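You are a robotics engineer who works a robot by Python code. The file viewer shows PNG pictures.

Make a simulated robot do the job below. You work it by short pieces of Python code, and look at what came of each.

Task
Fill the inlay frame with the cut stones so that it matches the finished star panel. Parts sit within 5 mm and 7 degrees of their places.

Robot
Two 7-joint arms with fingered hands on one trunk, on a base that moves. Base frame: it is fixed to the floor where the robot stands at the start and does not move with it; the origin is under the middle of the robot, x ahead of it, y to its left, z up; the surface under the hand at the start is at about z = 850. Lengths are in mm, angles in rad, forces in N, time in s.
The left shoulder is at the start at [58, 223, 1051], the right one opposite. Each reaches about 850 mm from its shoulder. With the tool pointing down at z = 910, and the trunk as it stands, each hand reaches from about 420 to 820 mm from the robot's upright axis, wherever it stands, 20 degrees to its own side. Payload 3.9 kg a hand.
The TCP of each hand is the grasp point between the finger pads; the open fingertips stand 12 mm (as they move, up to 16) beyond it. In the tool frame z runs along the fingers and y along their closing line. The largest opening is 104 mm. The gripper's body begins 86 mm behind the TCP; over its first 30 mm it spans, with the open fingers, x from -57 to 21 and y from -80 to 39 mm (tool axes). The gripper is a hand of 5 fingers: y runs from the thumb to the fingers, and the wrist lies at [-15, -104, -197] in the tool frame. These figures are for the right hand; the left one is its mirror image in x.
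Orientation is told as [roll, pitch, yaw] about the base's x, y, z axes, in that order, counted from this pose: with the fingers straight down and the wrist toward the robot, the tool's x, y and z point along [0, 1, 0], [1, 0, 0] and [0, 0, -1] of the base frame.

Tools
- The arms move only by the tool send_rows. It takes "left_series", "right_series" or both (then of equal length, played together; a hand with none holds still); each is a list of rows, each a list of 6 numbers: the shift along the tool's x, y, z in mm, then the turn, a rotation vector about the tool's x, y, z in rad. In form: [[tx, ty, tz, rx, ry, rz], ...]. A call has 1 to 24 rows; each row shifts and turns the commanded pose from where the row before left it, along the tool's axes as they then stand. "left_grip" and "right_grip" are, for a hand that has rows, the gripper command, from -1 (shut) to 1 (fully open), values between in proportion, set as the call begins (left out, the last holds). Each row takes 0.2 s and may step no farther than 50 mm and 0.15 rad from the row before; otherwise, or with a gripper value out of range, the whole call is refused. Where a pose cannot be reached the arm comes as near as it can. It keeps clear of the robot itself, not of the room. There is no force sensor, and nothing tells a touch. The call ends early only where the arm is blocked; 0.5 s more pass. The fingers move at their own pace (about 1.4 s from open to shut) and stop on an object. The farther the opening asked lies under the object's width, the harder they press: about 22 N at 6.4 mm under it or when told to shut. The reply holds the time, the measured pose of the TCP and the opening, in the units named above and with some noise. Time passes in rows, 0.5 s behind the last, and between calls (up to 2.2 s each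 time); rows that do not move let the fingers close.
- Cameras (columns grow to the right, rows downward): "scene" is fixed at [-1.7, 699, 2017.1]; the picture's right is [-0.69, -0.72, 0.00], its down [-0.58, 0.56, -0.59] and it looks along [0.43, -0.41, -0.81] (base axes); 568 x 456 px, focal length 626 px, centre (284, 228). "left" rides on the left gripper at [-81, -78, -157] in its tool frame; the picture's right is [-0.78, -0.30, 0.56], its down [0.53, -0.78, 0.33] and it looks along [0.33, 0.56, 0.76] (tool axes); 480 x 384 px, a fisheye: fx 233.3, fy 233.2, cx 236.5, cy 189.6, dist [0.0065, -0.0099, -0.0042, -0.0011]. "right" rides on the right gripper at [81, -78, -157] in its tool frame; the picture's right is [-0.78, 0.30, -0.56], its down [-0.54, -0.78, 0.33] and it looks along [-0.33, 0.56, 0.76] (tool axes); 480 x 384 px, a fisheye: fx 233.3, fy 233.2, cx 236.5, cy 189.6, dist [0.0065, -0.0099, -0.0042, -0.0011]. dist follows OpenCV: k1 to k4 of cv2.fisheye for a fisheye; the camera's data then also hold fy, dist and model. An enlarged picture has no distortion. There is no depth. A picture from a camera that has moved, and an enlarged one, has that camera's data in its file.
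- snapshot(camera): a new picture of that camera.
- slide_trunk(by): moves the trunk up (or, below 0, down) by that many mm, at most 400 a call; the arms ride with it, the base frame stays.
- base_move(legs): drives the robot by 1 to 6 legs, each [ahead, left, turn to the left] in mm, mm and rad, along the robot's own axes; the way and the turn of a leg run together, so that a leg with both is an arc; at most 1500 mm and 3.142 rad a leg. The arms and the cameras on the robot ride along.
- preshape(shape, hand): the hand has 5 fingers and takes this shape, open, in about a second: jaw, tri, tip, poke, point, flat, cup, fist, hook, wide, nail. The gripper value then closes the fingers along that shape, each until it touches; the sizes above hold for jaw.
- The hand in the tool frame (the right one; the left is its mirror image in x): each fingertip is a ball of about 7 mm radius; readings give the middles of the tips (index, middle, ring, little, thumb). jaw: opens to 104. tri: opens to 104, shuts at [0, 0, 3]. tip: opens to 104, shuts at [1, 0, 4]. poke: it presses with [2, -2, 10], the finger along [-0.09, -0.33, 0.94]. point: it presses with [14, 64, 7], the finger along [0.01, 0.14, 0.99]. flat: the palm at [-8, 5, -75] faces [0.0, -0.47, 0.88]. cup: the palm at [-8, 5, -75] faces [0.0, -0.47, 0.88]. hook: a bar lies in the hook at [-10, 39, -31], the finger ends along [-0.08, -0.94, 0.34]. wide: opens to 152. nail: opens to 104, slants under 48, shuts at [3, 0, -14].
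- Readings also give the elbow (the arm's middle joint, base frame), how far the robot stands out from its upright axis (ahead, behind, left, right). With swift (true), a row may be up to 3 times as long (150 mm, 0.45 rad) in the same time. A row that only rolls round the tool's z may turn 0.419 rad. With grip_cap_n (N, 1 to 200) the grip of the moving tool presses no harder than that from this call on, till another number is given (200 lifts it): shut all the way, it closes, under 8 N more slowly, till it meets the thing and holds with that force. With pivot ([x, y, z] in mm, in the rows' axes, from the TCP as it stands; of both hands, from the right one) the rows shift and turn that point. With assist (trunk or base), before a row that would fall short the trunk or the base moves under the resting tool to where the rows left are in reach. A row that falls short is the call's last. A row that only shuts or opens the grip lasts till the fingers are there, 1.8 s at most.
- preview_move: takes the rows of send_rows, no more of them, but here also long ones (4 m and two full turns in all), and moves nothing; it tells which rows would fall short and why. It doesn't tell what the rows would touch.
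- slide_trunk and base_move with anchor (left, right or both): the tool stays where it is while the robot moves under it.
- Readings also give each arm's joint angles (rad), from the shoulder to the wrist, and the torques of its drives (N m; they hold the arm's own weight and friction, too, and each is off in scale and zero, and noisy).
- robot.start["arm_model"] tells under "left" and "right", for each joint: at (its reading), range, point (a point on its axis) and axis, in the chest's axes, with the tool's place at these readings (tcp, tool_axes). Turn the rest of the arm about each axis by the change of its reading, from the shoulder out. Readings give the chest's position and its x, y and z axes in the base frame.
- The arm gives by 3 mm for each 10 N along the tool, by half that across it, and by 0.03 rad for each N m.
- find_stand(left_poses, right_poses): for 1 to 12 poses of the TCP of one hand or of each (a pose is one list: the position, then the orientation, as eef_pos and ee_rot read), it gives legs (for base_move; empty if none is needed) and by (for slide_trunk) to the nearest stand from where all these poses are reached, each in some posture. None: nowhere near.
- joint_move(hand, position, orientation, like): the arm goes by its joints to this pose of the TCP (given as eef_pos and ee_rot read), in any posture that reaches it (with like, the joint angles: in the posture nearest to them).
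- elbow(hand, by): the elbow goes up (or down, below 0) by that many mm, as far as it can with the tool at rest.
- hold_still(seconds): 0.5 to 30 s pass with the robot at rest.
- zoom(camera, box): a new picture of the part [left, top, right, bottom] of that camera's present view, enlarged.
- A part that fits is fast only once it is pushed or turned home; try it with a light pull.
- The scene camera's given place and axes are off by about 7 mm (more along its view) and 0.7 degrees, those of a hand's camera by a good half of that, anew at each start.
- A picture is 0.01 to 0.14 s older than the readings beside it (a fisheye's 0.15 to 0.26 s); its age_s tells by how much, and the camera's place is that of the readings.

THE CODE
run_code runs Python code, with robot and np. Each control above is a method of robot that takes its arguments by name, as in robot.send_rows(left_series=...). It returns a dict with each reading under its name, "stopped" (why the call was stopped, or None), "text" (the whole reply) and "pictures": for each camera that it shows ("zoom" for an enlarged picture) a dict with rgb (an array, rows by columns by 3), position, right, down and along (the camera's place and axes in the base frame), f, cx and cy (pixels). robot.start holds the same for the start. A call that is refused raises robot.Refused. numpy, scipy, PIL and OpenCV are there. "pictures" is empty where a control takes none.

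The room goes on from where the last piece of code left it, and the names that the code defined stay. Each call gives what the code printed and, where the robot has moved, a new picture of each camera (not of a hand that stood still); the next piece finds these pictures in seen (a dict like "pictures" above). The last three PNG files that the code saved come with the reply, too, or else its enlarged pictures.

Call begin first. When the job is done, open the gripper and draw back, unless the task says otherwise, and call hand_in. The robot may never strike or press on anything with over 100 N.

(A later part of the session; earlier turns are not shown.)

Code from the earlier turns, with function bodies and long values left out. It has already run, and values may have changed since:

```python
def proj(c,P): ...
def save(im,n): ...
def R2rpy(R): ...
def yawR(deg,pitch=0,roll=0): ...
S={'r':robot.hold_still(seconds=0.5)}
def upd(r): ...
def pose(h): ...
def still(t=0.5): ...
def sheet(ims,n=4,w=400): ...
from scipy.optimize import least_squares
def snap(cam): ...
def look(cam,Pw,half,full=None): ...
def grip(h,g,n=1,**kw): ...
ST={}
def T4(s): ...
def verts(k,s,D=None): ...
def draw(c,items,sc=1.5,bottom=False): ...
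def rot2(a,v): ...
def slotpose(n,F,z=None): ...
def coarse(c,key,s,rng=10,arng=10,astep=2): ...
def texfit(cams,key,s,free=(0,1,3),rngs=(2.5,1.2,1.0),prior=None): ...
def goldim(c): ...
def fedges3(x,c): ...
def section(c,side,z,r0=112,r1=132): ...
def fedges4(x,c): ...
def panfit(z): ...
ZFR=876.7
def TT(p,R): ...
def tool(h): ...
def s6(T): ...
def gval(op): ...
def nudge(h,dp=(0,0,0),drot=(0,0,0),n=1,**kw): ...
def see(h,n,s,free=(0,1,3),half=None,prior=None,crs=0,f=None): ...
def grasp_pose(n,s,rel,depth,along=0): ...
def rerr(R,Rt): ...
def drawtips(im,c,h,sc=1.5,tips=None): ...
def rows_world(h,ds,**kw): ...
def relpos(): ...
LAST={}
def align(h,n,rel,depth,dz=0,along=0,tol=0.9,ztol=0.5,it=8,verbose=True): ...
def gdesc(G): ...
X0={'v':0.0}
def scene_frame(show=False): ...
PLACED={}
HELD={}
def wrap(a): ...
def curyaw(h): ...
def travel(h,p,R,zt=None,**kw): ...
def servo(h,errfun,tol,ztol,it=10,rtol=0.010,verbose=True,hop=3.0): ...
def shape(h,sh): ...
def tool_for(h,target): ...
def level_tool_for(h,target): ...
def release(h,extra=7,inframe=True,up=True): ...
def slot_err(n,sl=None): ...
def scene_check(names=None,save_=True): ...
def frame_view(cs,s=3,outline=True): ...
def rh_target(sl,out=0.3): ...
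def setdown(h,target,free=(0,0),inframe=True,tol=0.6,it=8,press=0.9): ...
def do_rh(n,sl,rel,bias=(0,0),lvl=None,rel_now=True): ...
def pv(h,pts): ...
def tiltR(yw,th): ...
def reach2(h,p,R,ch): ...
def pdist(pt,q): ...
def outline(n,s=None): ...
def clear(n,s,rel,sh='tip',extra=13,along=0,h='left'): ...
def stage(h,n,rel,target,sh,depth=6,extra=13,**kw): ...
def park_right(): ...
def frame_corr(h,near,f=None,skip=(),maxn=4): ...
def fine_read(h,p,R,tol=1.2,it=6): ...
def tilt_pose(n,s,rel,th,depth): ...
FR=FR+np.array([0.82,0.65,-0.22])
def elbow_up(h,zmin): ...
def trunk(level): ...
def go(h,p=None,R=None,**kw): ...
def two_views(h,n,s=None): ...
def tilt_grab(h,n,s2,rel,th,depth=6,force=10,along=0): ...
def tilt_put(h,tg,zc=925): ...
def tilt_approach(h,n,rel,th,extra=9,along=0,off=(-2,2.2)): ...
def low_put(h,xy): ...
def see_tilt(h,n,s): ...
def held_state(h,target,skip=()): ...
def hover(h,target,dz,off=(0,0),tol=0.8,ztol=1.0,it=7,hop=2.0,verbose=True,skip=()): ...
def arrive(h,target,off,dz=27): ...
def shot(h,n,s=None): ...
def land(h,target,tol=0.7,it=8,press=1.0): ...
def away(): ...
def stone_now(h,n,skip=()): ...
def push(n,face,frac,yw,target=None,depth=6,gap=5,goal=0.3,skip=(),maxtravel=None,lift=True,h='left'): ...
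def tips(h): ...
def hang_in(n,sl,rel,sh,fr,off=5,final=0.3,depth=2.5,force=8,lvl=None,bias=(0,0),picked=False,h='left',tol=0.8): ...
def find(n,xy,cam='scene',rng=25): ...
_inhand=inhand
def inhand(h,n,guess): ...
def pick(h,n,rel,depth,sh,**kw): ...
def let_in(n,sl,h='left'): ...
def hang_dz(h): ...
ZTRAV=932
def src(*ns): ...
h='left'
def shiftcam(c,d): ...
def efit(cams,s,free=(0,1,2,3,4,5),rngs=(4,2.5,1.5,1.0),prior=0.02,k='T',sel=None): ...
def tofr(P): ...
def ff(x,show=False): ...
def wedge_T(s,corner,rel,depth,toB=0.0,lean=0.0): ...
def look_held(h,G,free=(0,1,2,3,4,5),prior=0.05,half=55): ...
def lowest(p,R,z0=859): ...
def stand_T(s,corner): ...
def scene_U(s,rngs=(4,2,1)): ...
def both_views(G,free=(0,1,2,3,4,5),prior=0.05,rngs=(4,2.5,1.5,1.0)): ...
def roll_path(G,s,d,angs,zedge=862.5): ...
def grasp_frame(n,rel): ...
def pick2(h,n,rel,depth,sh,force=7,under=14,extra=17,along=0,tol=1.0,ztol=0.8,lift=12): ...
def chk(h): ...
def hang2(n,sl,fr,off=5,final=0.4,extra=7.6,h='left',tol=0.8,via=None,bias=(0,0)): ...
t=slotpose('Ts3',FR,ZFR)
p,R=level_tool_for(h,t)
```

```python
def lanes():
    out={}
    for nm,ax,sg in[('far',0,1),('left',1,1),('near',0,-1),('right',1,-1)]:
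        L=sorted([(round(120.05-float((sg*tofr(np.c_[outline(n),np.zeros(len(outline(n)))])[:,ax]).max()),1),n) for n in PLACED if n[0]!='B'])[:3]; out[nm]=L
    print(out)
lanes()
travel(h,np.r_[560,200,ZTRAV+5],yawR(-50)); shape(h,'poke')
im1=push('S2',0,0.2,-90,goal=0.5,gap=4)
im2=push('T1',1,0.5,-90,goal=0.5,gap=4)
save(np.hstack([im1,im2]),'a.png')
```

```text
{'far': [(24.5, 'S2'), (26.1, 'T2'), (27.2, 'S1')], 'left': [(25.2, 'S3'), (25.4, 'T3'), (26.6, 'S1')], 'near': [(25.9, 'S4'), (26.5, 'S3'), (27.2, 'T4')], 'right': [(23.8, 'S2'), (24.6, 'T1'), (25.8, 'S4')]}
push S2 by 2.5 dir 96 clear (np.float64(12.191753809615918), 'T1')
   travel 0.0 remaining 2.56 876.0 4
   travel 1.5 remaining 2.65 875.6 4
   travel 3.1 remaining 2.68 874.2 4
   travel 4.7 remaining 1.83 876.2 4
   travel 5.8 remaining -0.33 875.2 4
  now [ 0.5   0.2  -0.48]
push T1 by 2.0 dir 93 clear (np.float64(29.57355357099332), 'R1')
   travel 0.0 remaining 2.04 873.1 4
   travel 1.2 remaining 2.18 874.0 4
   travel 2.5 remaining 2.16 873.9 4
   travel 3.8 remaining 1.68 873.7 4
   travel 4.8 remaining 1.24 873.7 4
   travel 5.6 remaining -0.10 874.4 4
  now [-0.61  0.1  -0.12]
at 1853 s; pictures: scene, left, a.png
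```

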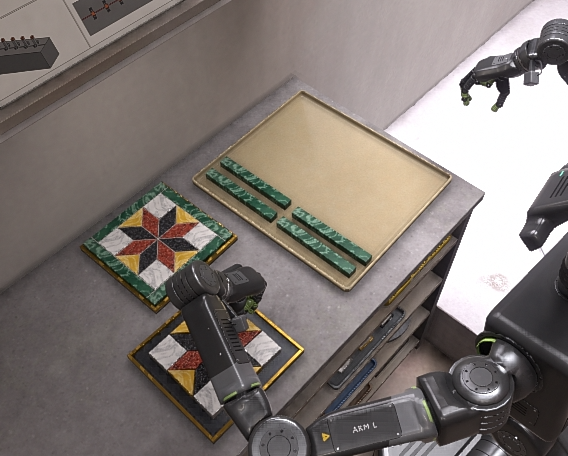

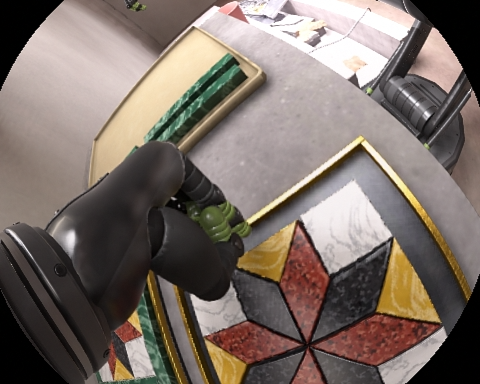

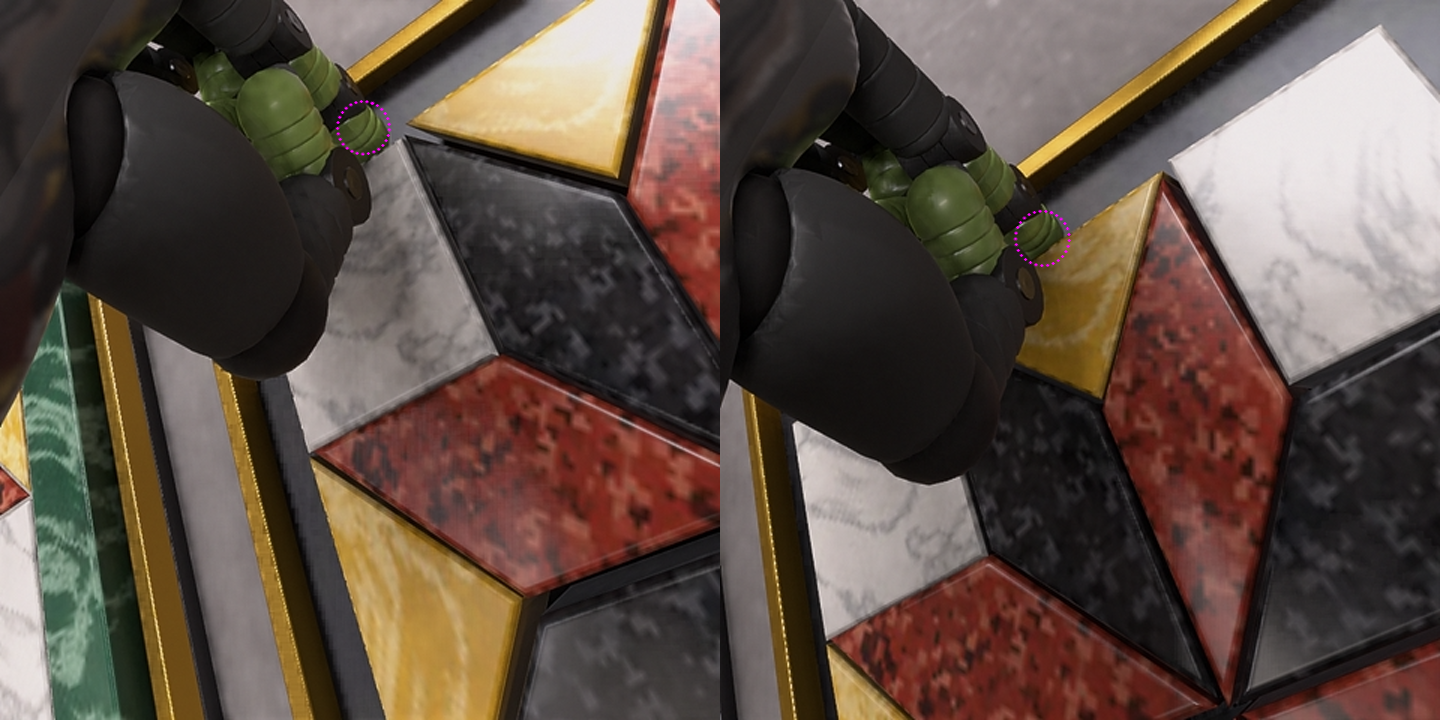

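```python
travel(h,np.r_[560,200,ZTRAV+10],yawR(-50)); travel(h,np.r_[640,-20,ZTRAV+10],yawR(0)); still(); scene_check(); lanes()
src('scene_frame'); print(FR, scene_frame())
for n in('B1','B2','B3','B4'): print(n,ST[n])
print(S['r']['left_elbow'])
```

```text
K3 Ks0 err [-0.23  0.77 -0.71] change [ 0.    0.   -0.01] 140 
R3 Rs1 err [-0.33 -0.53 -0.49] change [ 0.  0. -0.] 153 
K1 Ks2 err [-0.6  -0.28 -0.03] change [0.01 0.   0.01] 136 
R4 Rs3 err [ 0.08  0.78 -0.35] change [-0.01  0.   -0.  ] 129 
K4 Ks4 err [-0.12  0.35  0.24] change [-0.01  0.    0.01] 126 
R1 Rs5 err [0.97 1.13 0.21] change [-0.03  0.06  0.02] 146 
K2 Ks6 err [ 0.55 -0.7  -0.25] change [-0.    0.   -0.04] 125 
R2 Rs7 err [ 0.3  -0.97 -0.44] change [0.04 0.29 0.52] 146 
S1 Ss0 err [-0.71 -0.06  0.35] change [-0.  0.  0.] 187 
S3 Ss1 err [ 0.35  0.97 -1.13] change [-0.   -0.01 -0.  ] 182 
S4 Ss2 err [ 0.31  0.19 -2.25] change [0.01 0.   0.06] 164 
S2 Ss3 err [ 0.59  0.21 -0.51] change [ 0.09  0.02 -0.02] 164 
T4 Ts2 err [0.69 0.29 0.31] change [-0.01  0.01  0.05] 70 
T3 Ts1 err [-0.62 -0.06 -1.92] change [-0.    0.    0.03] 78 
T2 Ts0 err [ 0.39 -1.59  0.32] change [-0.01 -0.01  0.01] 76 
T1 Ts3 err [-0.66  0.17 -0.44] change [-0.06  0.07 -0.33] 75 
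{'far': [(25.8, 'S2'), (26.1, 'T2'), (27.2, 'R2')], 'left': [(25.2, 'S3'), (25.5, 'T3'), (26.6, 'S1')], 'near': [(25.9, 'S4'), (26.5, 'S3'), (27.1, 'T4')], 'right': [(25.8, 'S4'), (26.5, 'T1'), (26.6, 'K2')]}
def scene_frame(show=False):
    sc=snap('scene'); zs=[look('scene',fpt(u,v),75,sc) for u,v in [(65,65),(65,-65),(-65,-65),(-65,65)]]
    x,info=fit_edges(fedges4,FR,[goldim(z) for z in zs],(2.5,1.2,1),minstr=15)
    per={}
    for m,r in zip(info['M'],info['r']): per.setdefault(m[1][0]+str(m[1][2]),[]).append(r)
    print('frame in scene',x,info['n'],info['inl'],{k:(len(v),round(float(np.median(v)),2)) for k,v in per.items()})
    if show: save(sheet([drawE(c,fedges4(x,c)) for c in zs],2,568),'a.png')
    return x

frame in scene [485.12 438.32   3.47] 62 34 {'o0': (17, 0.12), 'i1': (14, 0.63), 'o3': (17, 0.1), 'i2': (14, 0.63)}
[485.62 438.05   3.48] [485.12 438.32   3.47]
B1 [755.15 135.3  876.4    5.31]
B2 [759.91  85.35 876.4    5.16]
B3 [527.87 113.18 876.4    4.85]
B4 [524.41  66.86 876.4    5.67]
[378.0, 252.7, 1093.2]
at 1859 s; pictures: scene, left, frame.png
```

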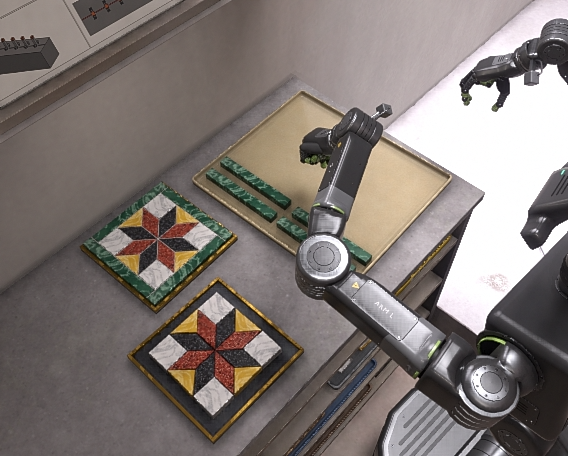

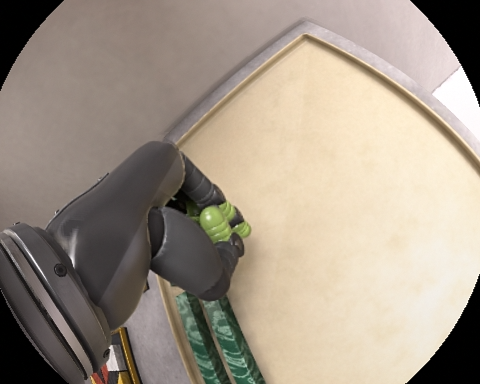

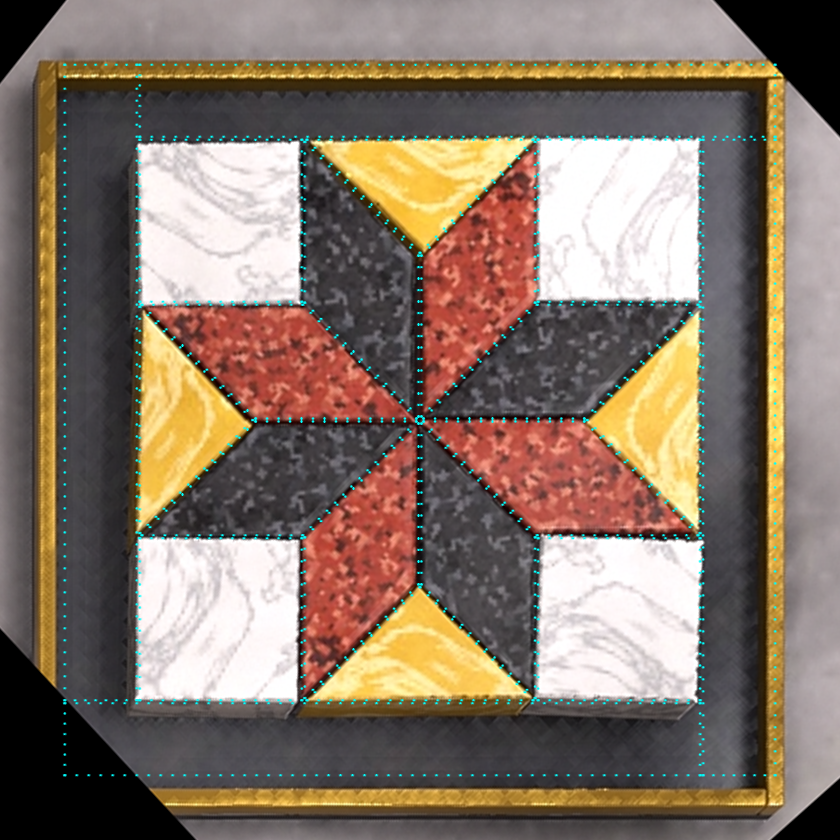

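```python
def bar_cams(h,s,f=None):
    f=f or snap(h); T=T4(s); cs=[]
    for x in(-78,-26,26,78):
        P=T[:3,:3]@[x,0,0]+T[:3,3]; uv=proj(f,P)
        if not(20<uv[0]<460 and 15<uv[1]<372): continue
        if uv[0]<205 and 150<uv[1]<290: continue
        cs.append(look(h,P,40,f))
    return cs
def see_bar(h,n,s,free=(0,1,3),f=None,crs=0,prior=None):
    f=f or snap(h); s=np.array(s,float)
    if crs:
        z=look(h,s[:3],112,f); s,q=coarse(z,'B',s,crs,2,1.5)
    cs=bar_cams(h,s,f); s2,i=texfit(cs,n,s,free,prior=prior); LAST['cs']=cs
    return s2,i
X0['v']=0
for n,rel in[('B4',-90),('B3',-90),('B3',90),('B4',90)]:
    p,R,w=grasp_pose(n,ST[n],rel,4); print(n,rel,clear(n,ST[n],rel,'tri',10),pv(h,[(np.r_[p[:2],ZTRAV],yawR(-rel*-0.5)),(np.r_[p[:2],ZTRAV],R),(p,R)])[:150])
for sl,rel in[('Bs1',-90),('Bs2',-90),('Bs3',90),('Bs0',90)]:
    t=slotpose(sl,FR,ZFR+11); p,R,w=grasp_pose('B4',t,rel,4); print(sl,pv(h,[(np.r_[560,230,ZTRAV],R),(np.r_[p[:2],ZTRAV],R),(p,R)])[:200])
shape(h,'tri'); p,R,w=grasp_pose('B4',ST['B4'],-90,4)
travel(h,p,R,grip=gval(w+10)); go(h,p+[0,0,22],R,step=20); still(0.8); print(S['r']['left_elbow'],S['r']['left_joint angles'])
s,i=see_bar(h,'B4',ST['B4'],crs=4); print(s-ST['B4'],i); save(sheet([draw(c,[('B',s)]) for c in LAST['cs']],4,450),'a.png')
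```

```text
B4 -90 ((np.float64(-0.1), 'B3'), (np.float64(20.4), 'B3')) every row is in reach
B3 -90 ((np.float64(-0.4), 'B4'), (np.float64(16.5), 'B1')) every row is in reach
B3 90 ((np.float64(-0.2), 'B4'), (np.float64(16.5), 'B1')) every row is in reach
B4 90 ((np.float64(-0.3), 'B3'), (np.float64(20.4), 'B3')) every row is in reach
Bs1 every row is in reach
Bs2 every row is in reach
Bs3 every row is in reach
Bs0 every row is in reach
[335.3, 394.9, 1023.1] [1.588, 0.609, -1.227, 1.562, 1.782, -1.272, -0.557]
[-0.91 -0.56  0.   -0.33] {'n': 208, 'of': 298, 'rms': 0.163}
at 1866 s; pictures: scene, left, a.png
```

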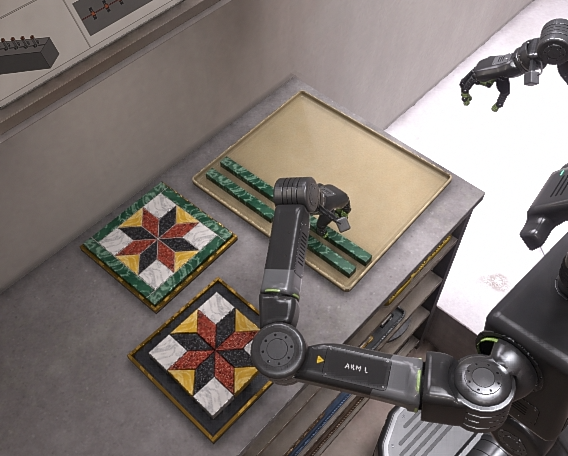

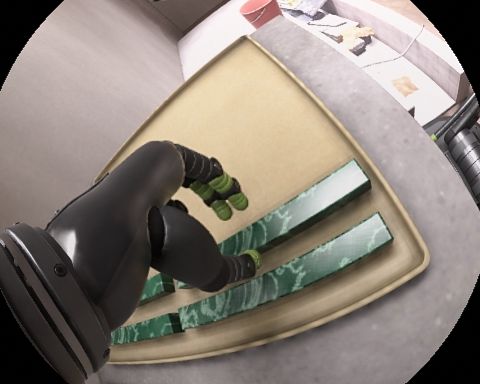

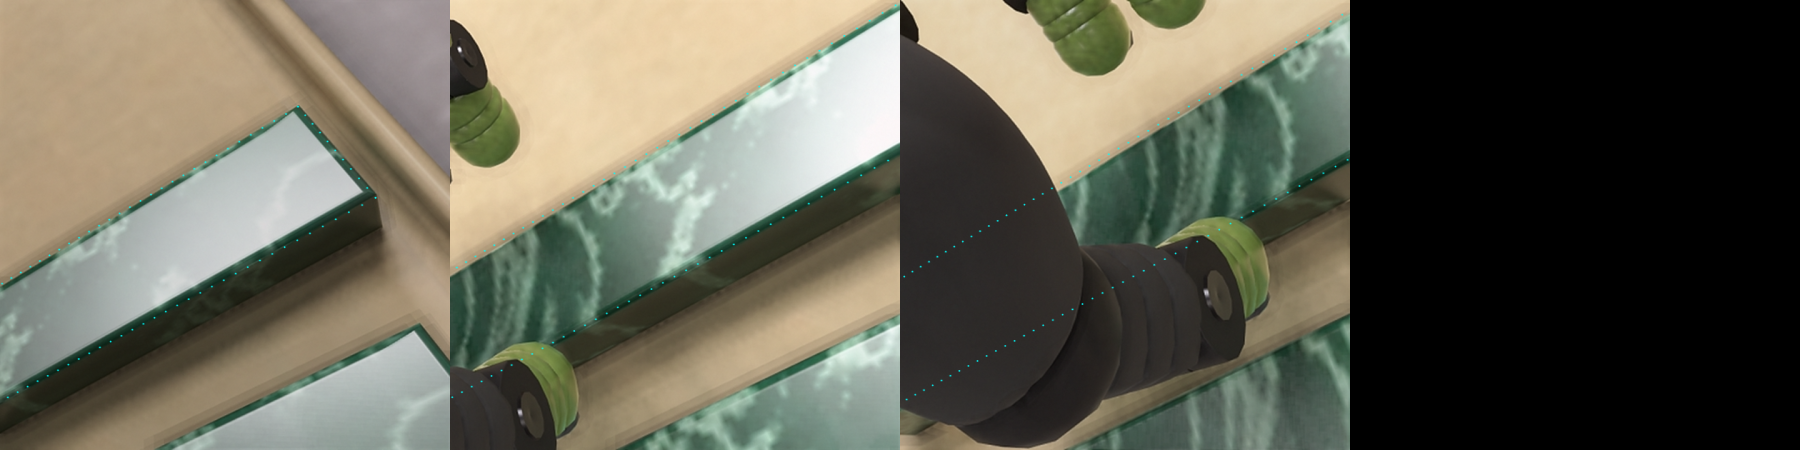

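```python
_see_old=see; _inhand_old=_inhand
def see(h,n,s,free=(0,1,3),half=None,prior=None,crs=0,f=None):
    if n[0]!='B': return _see_old(h,n,s,free,half,prior,crs,f)
    s2,i=see_bar(h,n,s,free,f,crs,prior); return s2,i,(LAST['cs'][0] if LAST['cs'] else f)
def _inhand(h,n,guess):
    if n[0]!='B': return _inhand_old(h,n,guess)
    pr=np.array([.01,.01,.01,.01,.02,.02]); f=snap(h); cs=bar_cams(h,guess,f); LAST['cs']=cs
    s,i=texfit(cs,n,guess,(0,1,2,3,4,5),rngs=(3,2,1.2,1.0),prior=pr)
    if i['n']<80:
        g,q=coarse(look(h,guess[:3],112,f),'B',guess,6,2,1.5); s2,i2=texfit(cs,n,g,(0,1,2,3,4,5),rngs=(3,2.5,1.5,1.0),prior=pr)
        if i2['n']>i['n']: s,i=s2,i2
    return s,np.linalg.inv(tool(h))@T4(s),i
ST['B4']=s
def grab_here(h,n,rel,depth,force,under,along=0,tol=1.0,ztol=0.8,lift=8,w=24):
    align(h,n,rel,depth,dz=22,along=along,tol=1.6,ztol=3,verbose=False)
    p,R,w=grasp_pose(n,ST[n],rel,depth,along); nudge(h,(0,0,p[2]-pose(h)[0][2]),n=3); still()
    align(h,n,rel,depth,along=along,tol=tol,ztol=ztol,verbose=False)
    s1,G0,i=inhand(h,n,np.r_[ST[n],0,0]); zg=pose(h)[0][2]-ST[n][2]; print('before',s1,i)
    grip(h,gval(w-under),grip_cap_n=force); still(); print('closed',S['r'][h+'_opening'],tips(h))
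    HELD[h]=dict(n=n,G=G0,G0=G0,w=w,zg=zg,zg0=zg,dz=G0[2,3]-zg,rel=rel,bias=float(np.clip(zg-G0[2,3],-1.5,1.5))*0.7)
    nudge(h,(0,0,lift),n=4); still(); return chk(h)
grab_here(h,'B4',-90,4.5,15,12); still(4); s1=chk(h); print(s1)
save(sheet([drawtips(draw(c,[('B',s1)]),c,h,tips=tips(h)) for c in LAST['cs']],3,600),'a.png')
```

```text
e 4 [0.13 1.64 0.  ] [-0.16 -0.13 -0.08] ok
   e 7 [-0.84 -0.81  0.  ] [0.17 0.07 0.4 ] ok
before [525.23  65.45 875.66   4.97  -1.23   0.33] {'n': 245, 'of': 295, 'rms': 0.152}
closed 20.5 [[-7.8, 16.1, 3.5], [8.9, 15.8, 2.4], [0.2, -16.9, 2.2]]
held B4 in tool [-1.17  0.09 -0.92] yaw/tilt [90.47  0.12 -1.16] slip [-0.51 -1.01 -0.86] depth 5.4 222 open 20.4
held B4 in tool [-1.28  0.17 -0.66] yaw/tilt [89.38 -0.65 -1.1 ] slip [-0.61 -0.93 -0.6 ] depth 5.1 223 open 18.8
[525.14  66.82 883.56   4.17  -1.22   0.6 ]
at 1893 s; pictures: scene, left, a.png
```

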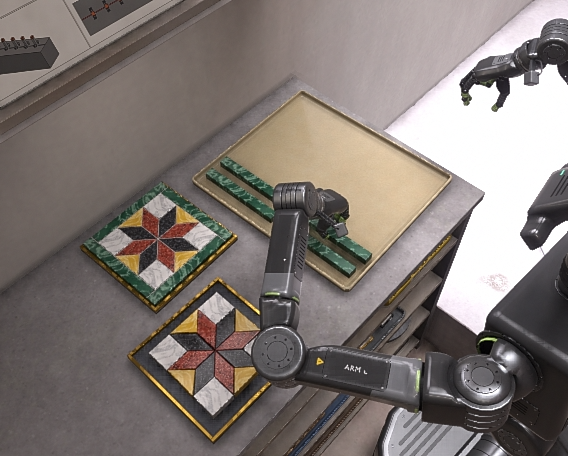

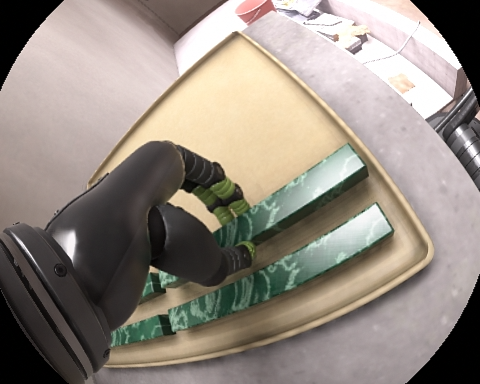

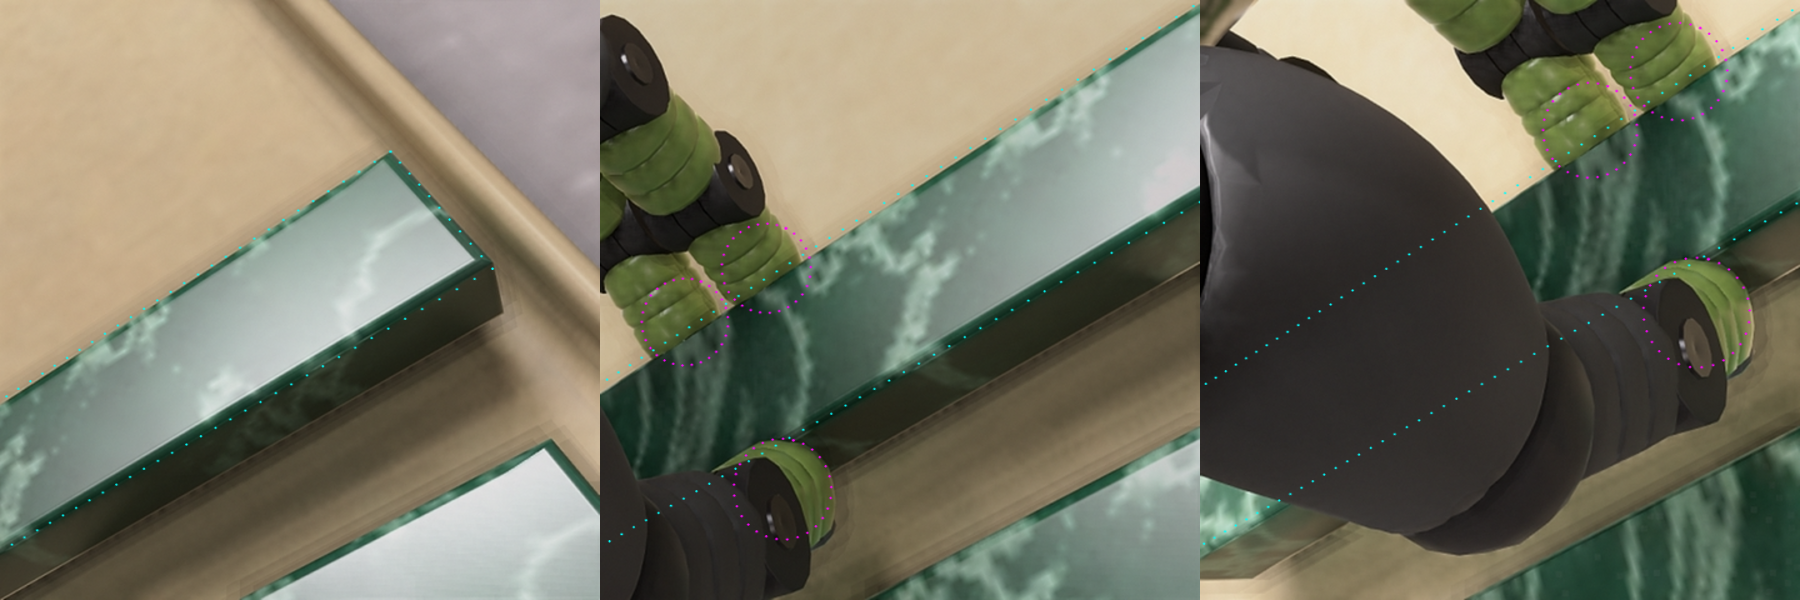

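```python
for k in range(3):
    still(3); s1=chk(h); print(s1,tips(h))
```

```text
held B4 in tool [-1.32  0.09 -0.6 ] yaw/tilt [89.58 -0.54 -1.34] slip [-0.66 -1.01 -0.55] depth 5.0 223 open 18.8
[525.09  66.91 883.51   4.37  -1.44   0.48] [[-9.0, 16.5, 3.9], [8.0, 16.5, 4.2], [0.2, -16.9, 2.2]]
held B4 in tool [-1.59  0.14 -0.56] yaw/tilt [89.71 -0.56 -1.44] slip [-0.93 -0.96 -0.5 ] depth 5.0 228 open 18.6
[524.82  66.83 883.46   4.5   -1.54   0.49] [[-9.0, 16.5, 3.9], [8.0, 16.5, 4.2], [0.2, -16.9, 2.2]]
held B4 in tool [-1.59  0.17 -0.56] yaw/tilt [89.76 -0.6  -1.31] slip [-0.93 -0.93 -0.5 ] depth 5.0 222 open 18.6
[524.83  66.8  883.46   4.55  -1.42   0.54] [[-9.0, 16.5, 3.9], [8.0, 16.5, 4.2], [0.2, -16.9, 2.2]]
at 1902 s; pictures: scene, 5376_zoom.png, 5377_zoom.png, 5378_zoom.png
```

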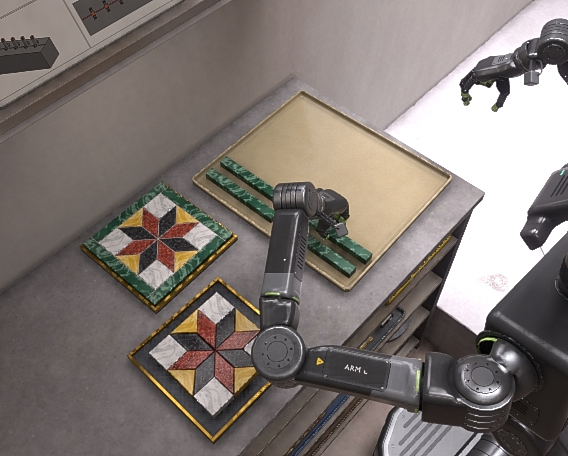

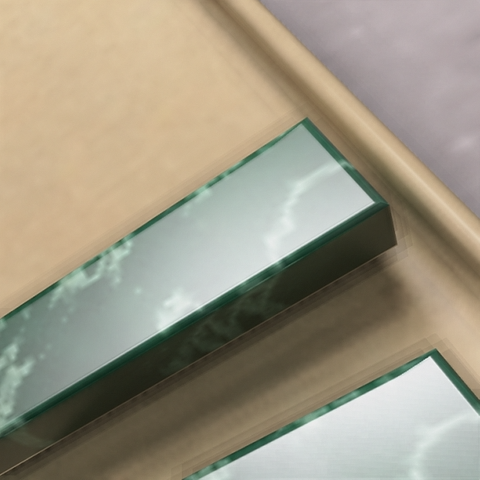

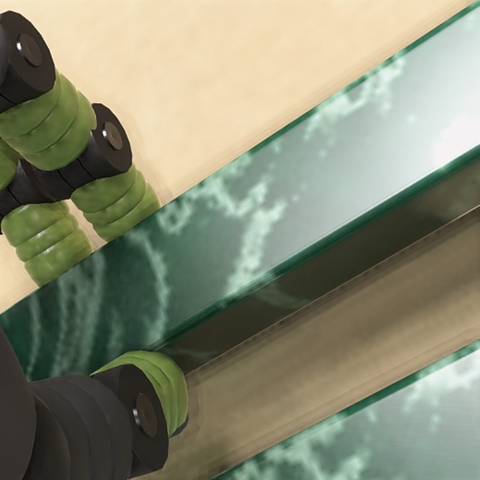

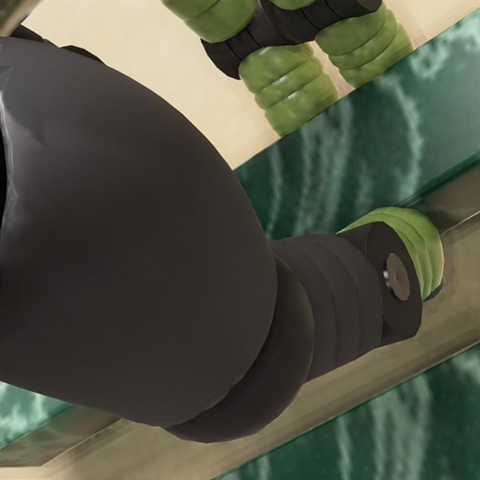

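```python
def frame_rigid(h,near,f,skip=(),maxn=6):
    A=[];B=[];used=[]
    for n in sorted(PLACED,key=lambda n:np.linalg.norm(ST[n][:2]-near[:2])):
        if n in skip or n[0]=='B' or len(used)>=maxn: continue
        uv=proj(f,ST[n][:3])
        if not(130<uv[0]<450 and 35<uv[1]<372) or (uv[0]<215 and 150<uv[1]<290): continue
        s,i,z=see(h,n,ST[n],free=(0,1),f=f)
        if i['n']<25 or i['n']<0.6*i['of']: continue
        used.append((n,(s-ST[n])[:2].round(1).tolist())); A.append(s[:2]); B.append(ST[n][:2].copy())
    A=np.array(A);B=np.array(B); assert len(A)>=2,used
    c=A.mean(0)
    x=least_squares(lambda x:np.r_[(np.array([rot2(x[2],a-c) for a in A])+c+x[:2]-B).ravel(),x[2]*0.5],[0,0,0],loss='cauchy',f_scale=0.3).x
    def fix(s):
        s=np.array(s,float); s[:2]=rot2(x[2],s[:2]-c)+c+x[:2]; s[3]+=x[2]; return s
    LAST['used']=used; LAST['rig']=x; return fix
def bar_gaps(s,sl):
    """clearances (mm): to rim at both ends, to the inner stones, rim end, inner end"""
    t=slotpose(sl,FR,ZFR); Ti=np.linalg.inv(T4([FR[0],FR[1],0,t[3]]))   # x along the bar, y outward
    tp,bt=verts('B',s); b=bt@Ti[:3,:3].T+Ti[:3,3]
    outer=b[np.argsort(b[:,1])[2:]]; outer=outer[np.argsort(outer[:,0])]; inner=b[np.argsort(b[:,1])[:2]]; inner=inner[np.argsort(inner[:,0])]
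    pts=[(v@Ti[:2,:2].T+Ti[:2,3],n) for n in PLACED if n[0]!='B' for v in outline(n)]
    gi=min((round(float(np.interp(p[0],inner[:,0],inner[:,1])-p[1]),1),n) for p,n in pts)
    nb=[(v@Ti[:2,:2].T+Ti[:2,3]) for n in PLACED if n[0]=='B' and PLACED[n]!=sl for v in outline(n)]
    ge=[b[:,0].min()-p[0] for p in nb if p[1]>100 and p[0]<0]; gs=[np.interp(p[0],inner[:,0],inner[:,1])-p[1] for p in nb if 80<p[1]<100 and p[0]>0]
    return dict(rim=(120.05-outer[:,1]).round(1),inner=gi,rimend=round(120.05-b[:,0].max(),1),innerend=round(min(ge) if ge else b[:,0].min()+93.4,1),barside=round(min(gs),1) if gs else None,z=(bt[[0,2],2]-858.7).round(1))
def held_bar(h,sl):
    H=HELD[h]; t=slotpose(sl,FR,ZFR); f=snap(h); s,G,i=inhand(h,H['n'],s6(tool(h)@H['G'])); H['G']=G; H['zg']=H['zg0']+G[2,3]-H['G0'][2,3]
    v=s[:3]-f['position']; s=s.copy(); s[:3]-=v/v[2]*H['bias']
    s=frame_rigid(h,s,f)(s); LAST['s6']=s; return s
def bar_target(sl,out,length):
    t=slotpose(sl,FR,ZFR); t[:2]+=rot2(t[3],(length,out)); return t
def bar_err(s,t,dz):
    R=T4(s)[:3,:3]; Rt=T4(t)[:3,:3]; er=rerr(R,Rt); ax=Rt[:,0]; er=er-ax*(er@ax)   # leave the roll about its length alone
    return np.r_[t[:2]-s[:2],t[2]+dz-s[2]],er
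sl='Bs1'; t=bar_target(sl,7,-1)
p,R=level_tool_for(h,t); go(h,np.r_[pose(h)[0][:2],918],step=10); print(elbow_up(h,1040))
go(h,np.r_[510,250,918],R,step=22); still(); chk(h); print(S['r']['left_elbow'])
go(h,np.r_[p[:2],915],R,step=22); go(h,p+[0,0,28],R,step=8); still(); print(S['r']['left_elbow'],S['r']['left_joint angles'])
s=held_bar(h,sl); print(s,bar_gaps(s,sl),LAST['used'],LAST['rig'],HELD[h]['zg'])
save(sheet([drawtips(draw(c,[('B',s)]),c,h,tips=tips(h)) for c in LAST['cs']],3,600),'a.png')
```

```text
1054.3
held B4 in tool [-1.26 -0.52  0.65] yaw/tilt [89.84 -0.17 -1.13] slip [-0.6  -1.62  0.7 ] depth 3.8 216 open 18.6
[253.1, 486.1, 1045.0]
[251.0, 489.0, 1062.7] [1.728, 1.002, -1.236, 0.496, 1.897, -1.969, -1.855]
[490.66 551.25 904.36   4.48  -0.44  -1.53] {'rim': array([-2.6, -6.3]), 'inner': (3.8, 'S3'), 'rimend': np.float64(1.6), 'innerend': np.float64(-0.3), 'barside': None, 'z': array([30.5, 24.8])} [('R3', [0.1, 0.8]), ('K1', [0.1, 0.9]), ('S3', [0.2, 0.8]), ('R4', [0.1, 1.0]), ('K4', [0.2, 1.0]), ('T4', [0.1, 1.0])] [-0.13 -0.93  0.02] -0.3776811027125859
at 1913 s; pictures: scene, left, a.png
```

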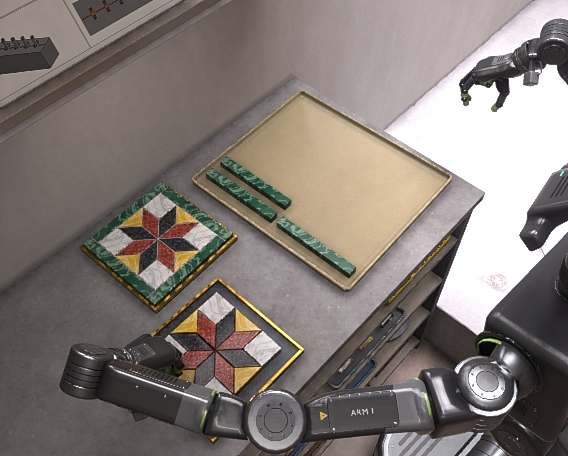

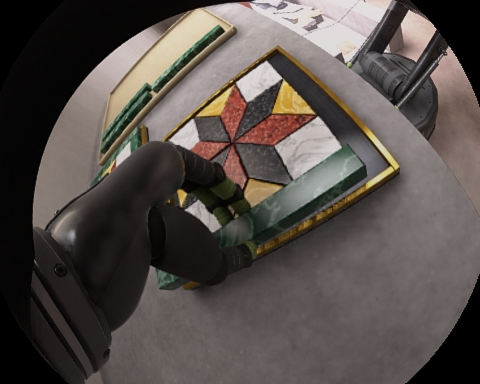

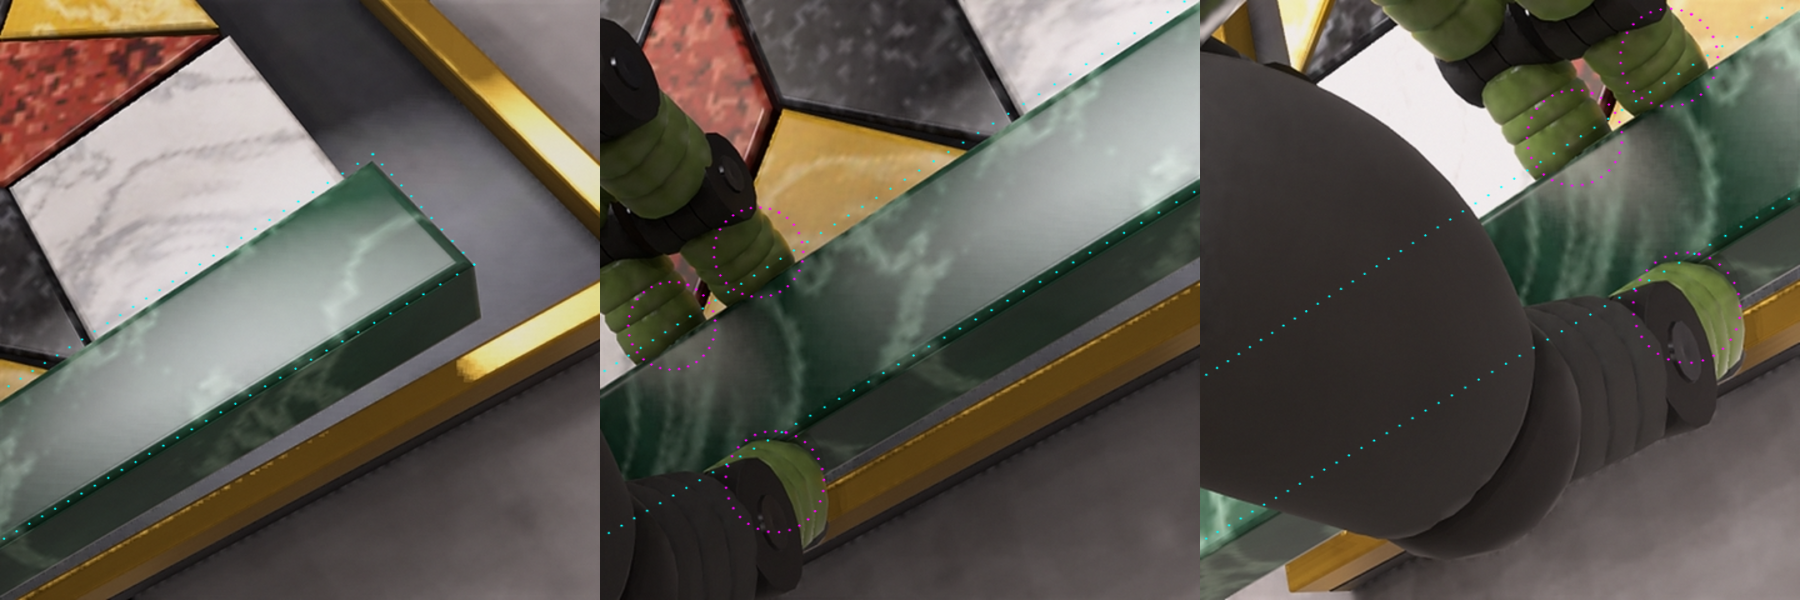

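```python
def bar_servo(h,sl,out,length,dz,tol,ztol,ytol=0.3,ptol=0.7,it=6,hop=1.5,accept=None):
    t=bar_target(sl,out,length); cum=np.zeros(6); B=[]
    for k in range(it):
        s=held_bar(h,sl); e,er=bar_err(s,t,dz); g=bar_gaps(s,sl); d=np.degrees(er)
        eb=rot2(-t[3],e[:2])
        ok=(abs(eb[0])<tol*1.4 and abs(eb[1])<tol and abs(e[2])<ztol and abs(d[2])<ytol and np.abs(d[:2]).max()<ptol) if accept is None else accept(g,s)
        print('  ',k,'e',np.r_[eb,e[2]].round(1),'rot',d.round(2),{a:(b.tolist() if hasattr(b,'tolist') else b) for a,b in g.items()},'tcp z',pose(h)[0][2],'ok' if ok else '')
        if ok or k==it-1: return s,g,ok
        B.append(np.r_[e,er]+cum); w=0.5**np.arange(len(B))[::-1]; m=(w@np.array(B))/w.sum()-cum
        if k==0: m*=0.8
        cum+=m; R=pose(h)[1]; Z=[0,0,0]
        rows=[list(R.T@[0,0,max(m[2],0)+hop])+Z,list(R.T@np.r_[m[:2],0]/2)+list(R.T@m[3:]/2),list(R.T@np.r_[m[:2],0]/2)+list(R.T@m[3:]/2)]+[list(R.T@np.array([0,0,(min(m[2],0)-hop)/2]))+Z]*2
        r=upd(robot.send_rows(**{h+'_series':[[float(v) for v in x] for x in rows]}))
        if r['stopped']: raise RuntimeError(r['text'])
        still()
s,g,ok=bar_servo(h,sl,6.5,-0.8,26,1.5,2,0.4,0.7)
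nudge(h,(0,0,-(s[2]-ZFR-13.5)),n=4); still()
s,g,ok=bar_servo(h,sl,4,-0.8,12.5,1.3,1.3,0.35,0.7); print(S['r']['left_joint angles'],S['r']['left_elbow'])
save(sheet([drawtips(draw(c,[]),c,h,tips=tips(h)) for c in LAST['cs']],3,600),'a.png')
```

```text
0 e [-0.2  0.3 -1.6] rot [-0.08  1.37 -0.94] {'rim': [-2.6, -6.1], 'inner': (3.8, 'S3'), 'rimend': 1.7, 'innerend': -0.3, 'barside': None, 'z': [30.2, 24.9]} tcp z 904.2 
   1 e [-0.6  0.6  0.6] rot [ 0.06 -1.01  0.45] {'rim': [-5.2, -3.6], 'inner': (6.3, 'T3'), 'rimend': 2.1, 'innerend': -0.6, 'barside': None, 'z': [23.4, 27.4]} tcp z 902.0 
   2 e [-0.4 -0.6 -2.1] rot [ 0.01 -0.22  0.46] {'rim': [-6.4, -4.7], 'inner': (7.4, 'T3'), 'rimend': 2.0, 'innerend': -0.6, 'barside': None, 'z': [27.6, 28.5]} tcp z 903.7 
   3 e [ 0.7 -0.6 -0.8] rot [ 0.02 -0.39 -0.05] {'rim': [-5.4, -5.6], 'inner': (6.6, 'S3'), 'rimend': 3.3, 'innerend': -1.7, 'barside': None, 'z': [26.0, 27.6]} tcp z 902.7 ok
   0 e [-0.1 -4.3 -1.6] rot [ 0.02 -0.38  0.11] {'rim': [-6.9, -6.5], 'inner': (8.0, 'S3'), 'rimend': 2.4, 'innerend': -0.8, 'barside': None, 'z': [13.3, 14.9]} tcp z 889.0 
   1 e [ 0.5 -0.4  0.3] rot [ 0.02 -0.38  0.23] {'rim': [-3.1, -2.2], 'inner': (4.2, 'S3'), 'rimend': 3.0, 'innerend': -1.5, 'barside': None, 'z': [11.5, 12.9]} tcp z 888.3 ok
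[1.669, 1.026, -1.208, 0.553, 1.911, -1.936, -1.84] [243.3, 494.5, 1053.6]
at 1921 s; pictures: scene, left, a.png
```

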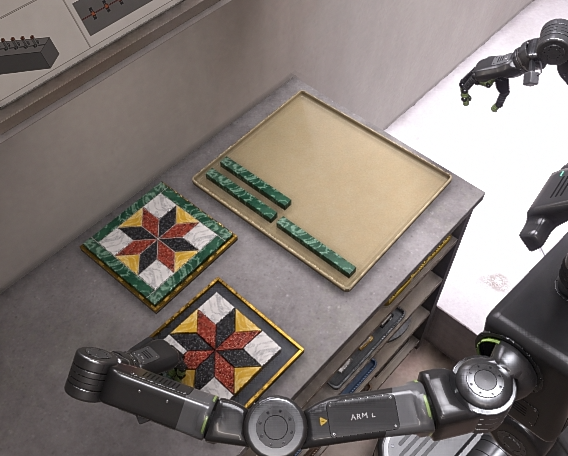

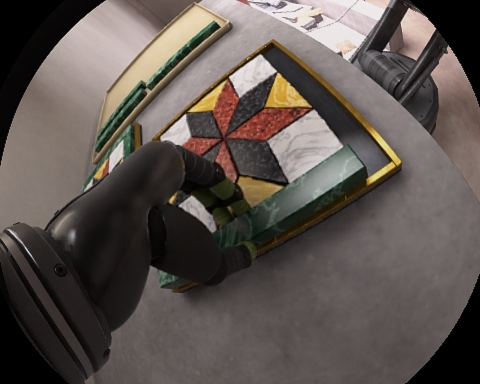

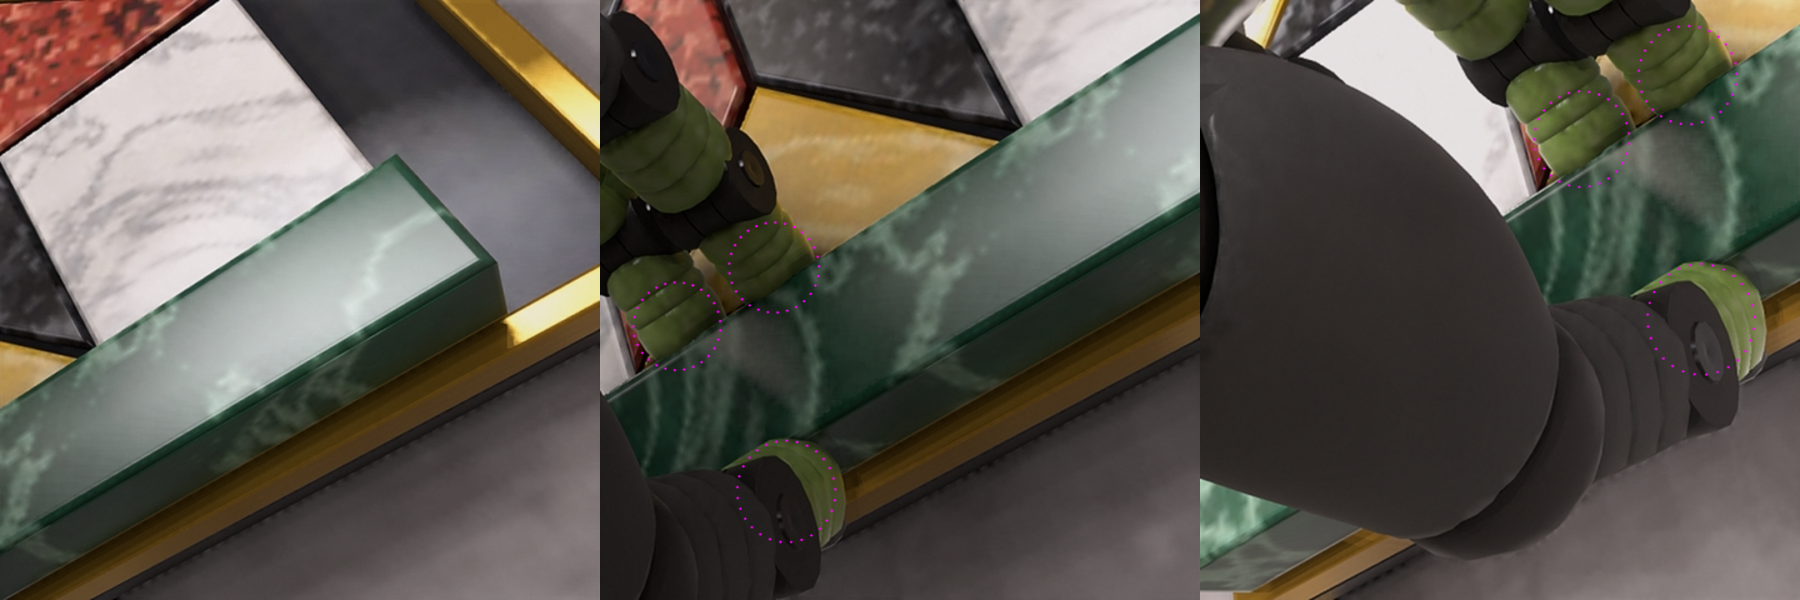

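```python
acc=lambda g,s: g['rim'].min()>0.3 and 0.6<g['rimend']<2.6 and g['z'].max()<14.5
s,g,ok=bar_servo(h,sl,0.4,-0.1,11.8,0.6,1.0,it=7,hop=1.0,accept=acc); print(LAST['used'])
save(sheet([drawtips(draw(c,[]),c,h,tips=tips(h)) for c in LAST['cs']],3,600),'a.png')
```

```text
0 e [ 1.2 -4.  -0.4] rot [ 0.02 -0.28  0.16] {'rim': [-3.0, -2.4], 'inner': (4.2, 'S3'), 'rimend': 3.0, 'innerend': -1.4, 'barside': None, 'z': [11.7, 12.7]} tcp z 888.3 
   1 e [-1.  -0.6 -0.3] rot [ 0.   -0.06  1.18] {'rim': [-1.4, 2.9], 'inner': (0.2, 'S1'), 'rimend': 0.5, 'innerend': 0.7, 'barside': None, 'z': [12.0, 12.1]} tcp z 888.4 
   2 e [ 0.6 -0.3 -0.3] rot [-0.02  0.3   0.78] {'rim': [-0.1, 2.7], 'inner': (0.2, 'S1'), 'rimend': 2.1, 'innerend': -0.7, 'barside': None, 'z': [13.0, 11.3]} tcp z 888.6 
   3 e [ 0.8 -0.6 -0.5] rot [-0.01  0.08  0.77] {'rim': [-0.2, 2.7], 'inner': (0.2, 'S1'), 'rimend': 2.4, 'innerend': -1.0, 'barside': None, 'z': [12.9, 11.7]} tcp z 888.3 
   4 e [ 0.4 -0.3 -0. ] rot [ 0.02 -0.32  0.18] {'rim': [1.1, 1.8], 'inner': (0.0, 'S3'), 'rimend': 2.2, 'innerend': -0.6, 'barside': None, 'z': [11.6, 12.0]} tcp z 888.0 ok
[('R3', [-0.2, -1.1]), ('K1', [-0.3, -0.9]), ('R4', [-0.4, -1.1]), ('K4', [-0.4, -1.4]), ('T4', [-0.6, -1.3]), ('K2', [-0.3, -1.5])]
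at 1928 s; pictures: scene, left, a.png
```

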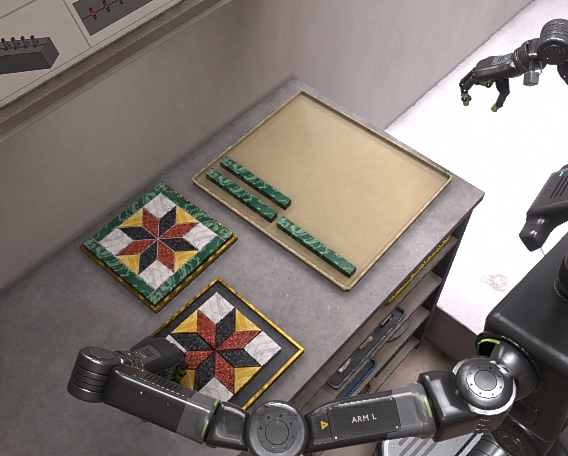

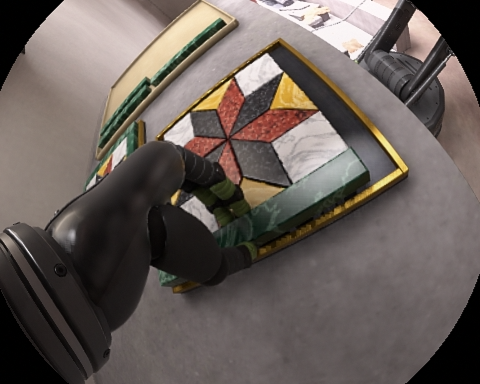

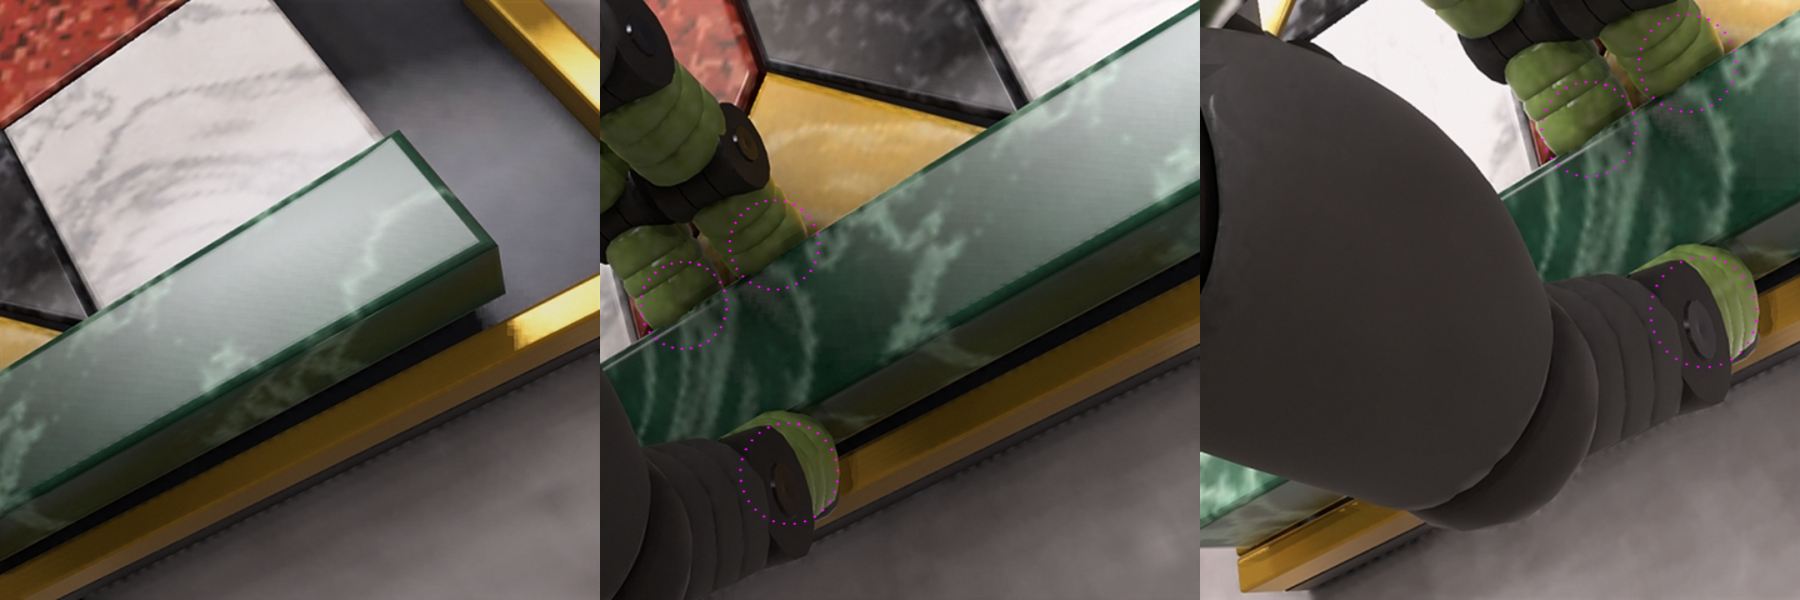

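```python
def let_bar(h,sl,soft=True):
    H=HELD[h]; n=H['n']; s=LAST['s6']; ST[n]=np.r_[s[:2],ZFR,s[3]]
    if soft:
        for cap in(5,2.5,1.2):
            grip(h,gval(H['w']-12),grip_cap_n=cap); still(0.7); print('  cap',cap,S['r'][h+'_opening'])
            if S['r'][h+'_opening']<16: break
    grip(h,gval(H['w']+7),grip_cap_n=15); still(); HELD.pop(h); PLACED[n]=sl
    return check_bar(h,n)
def check_bar(h,n):
    f=snap(h); s,i=see_bar(h,n,np.r_[ST[n],0,0],(0,1,2,3,4,5),f,crs=4,prior=np.array([.01,.01,.01,.01,.02,.02])); fix=frame_rigid(h,s,f); s6_=fix(s)
    s4,i4=see_bar(h,n,np.r_[s[:2],ZFR,s[3]],(0,1,3),f); ST[n]=fix(s4)
    print('lies',s6_,i,'flat fit',i4,slot_err(n),bar_gaps(ST[n],PLACED[n]))
    save(sheet([drawtips(draw(c,[]),c,h,tips=tips(h)) for c in LAST['cs']],3,600),'a.png')
let_bar(h,sl)
```

```text
cap 5 18.7
  cap 2.5 19.9
  cap 1.2 17.9
lies [492.16 544.73 876.5    2.93  -1.3    0.79] {'n': 195, 'of': 263, 'rms': 0.164} flat fit {'n': 180, 'of': 264, 'rms': 0.177} [ 0.47 -0.22 -0.22] {'rim': array([1.5, 2.3]), 'inner': (-0.3, 'S3'), 'rimend': np.float64(1.1), 'innerend': np.float64(0.4), 'barside': None, 'z': array([0., 0.])}
at 1934 s; pictures: scene, left, a.png
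```

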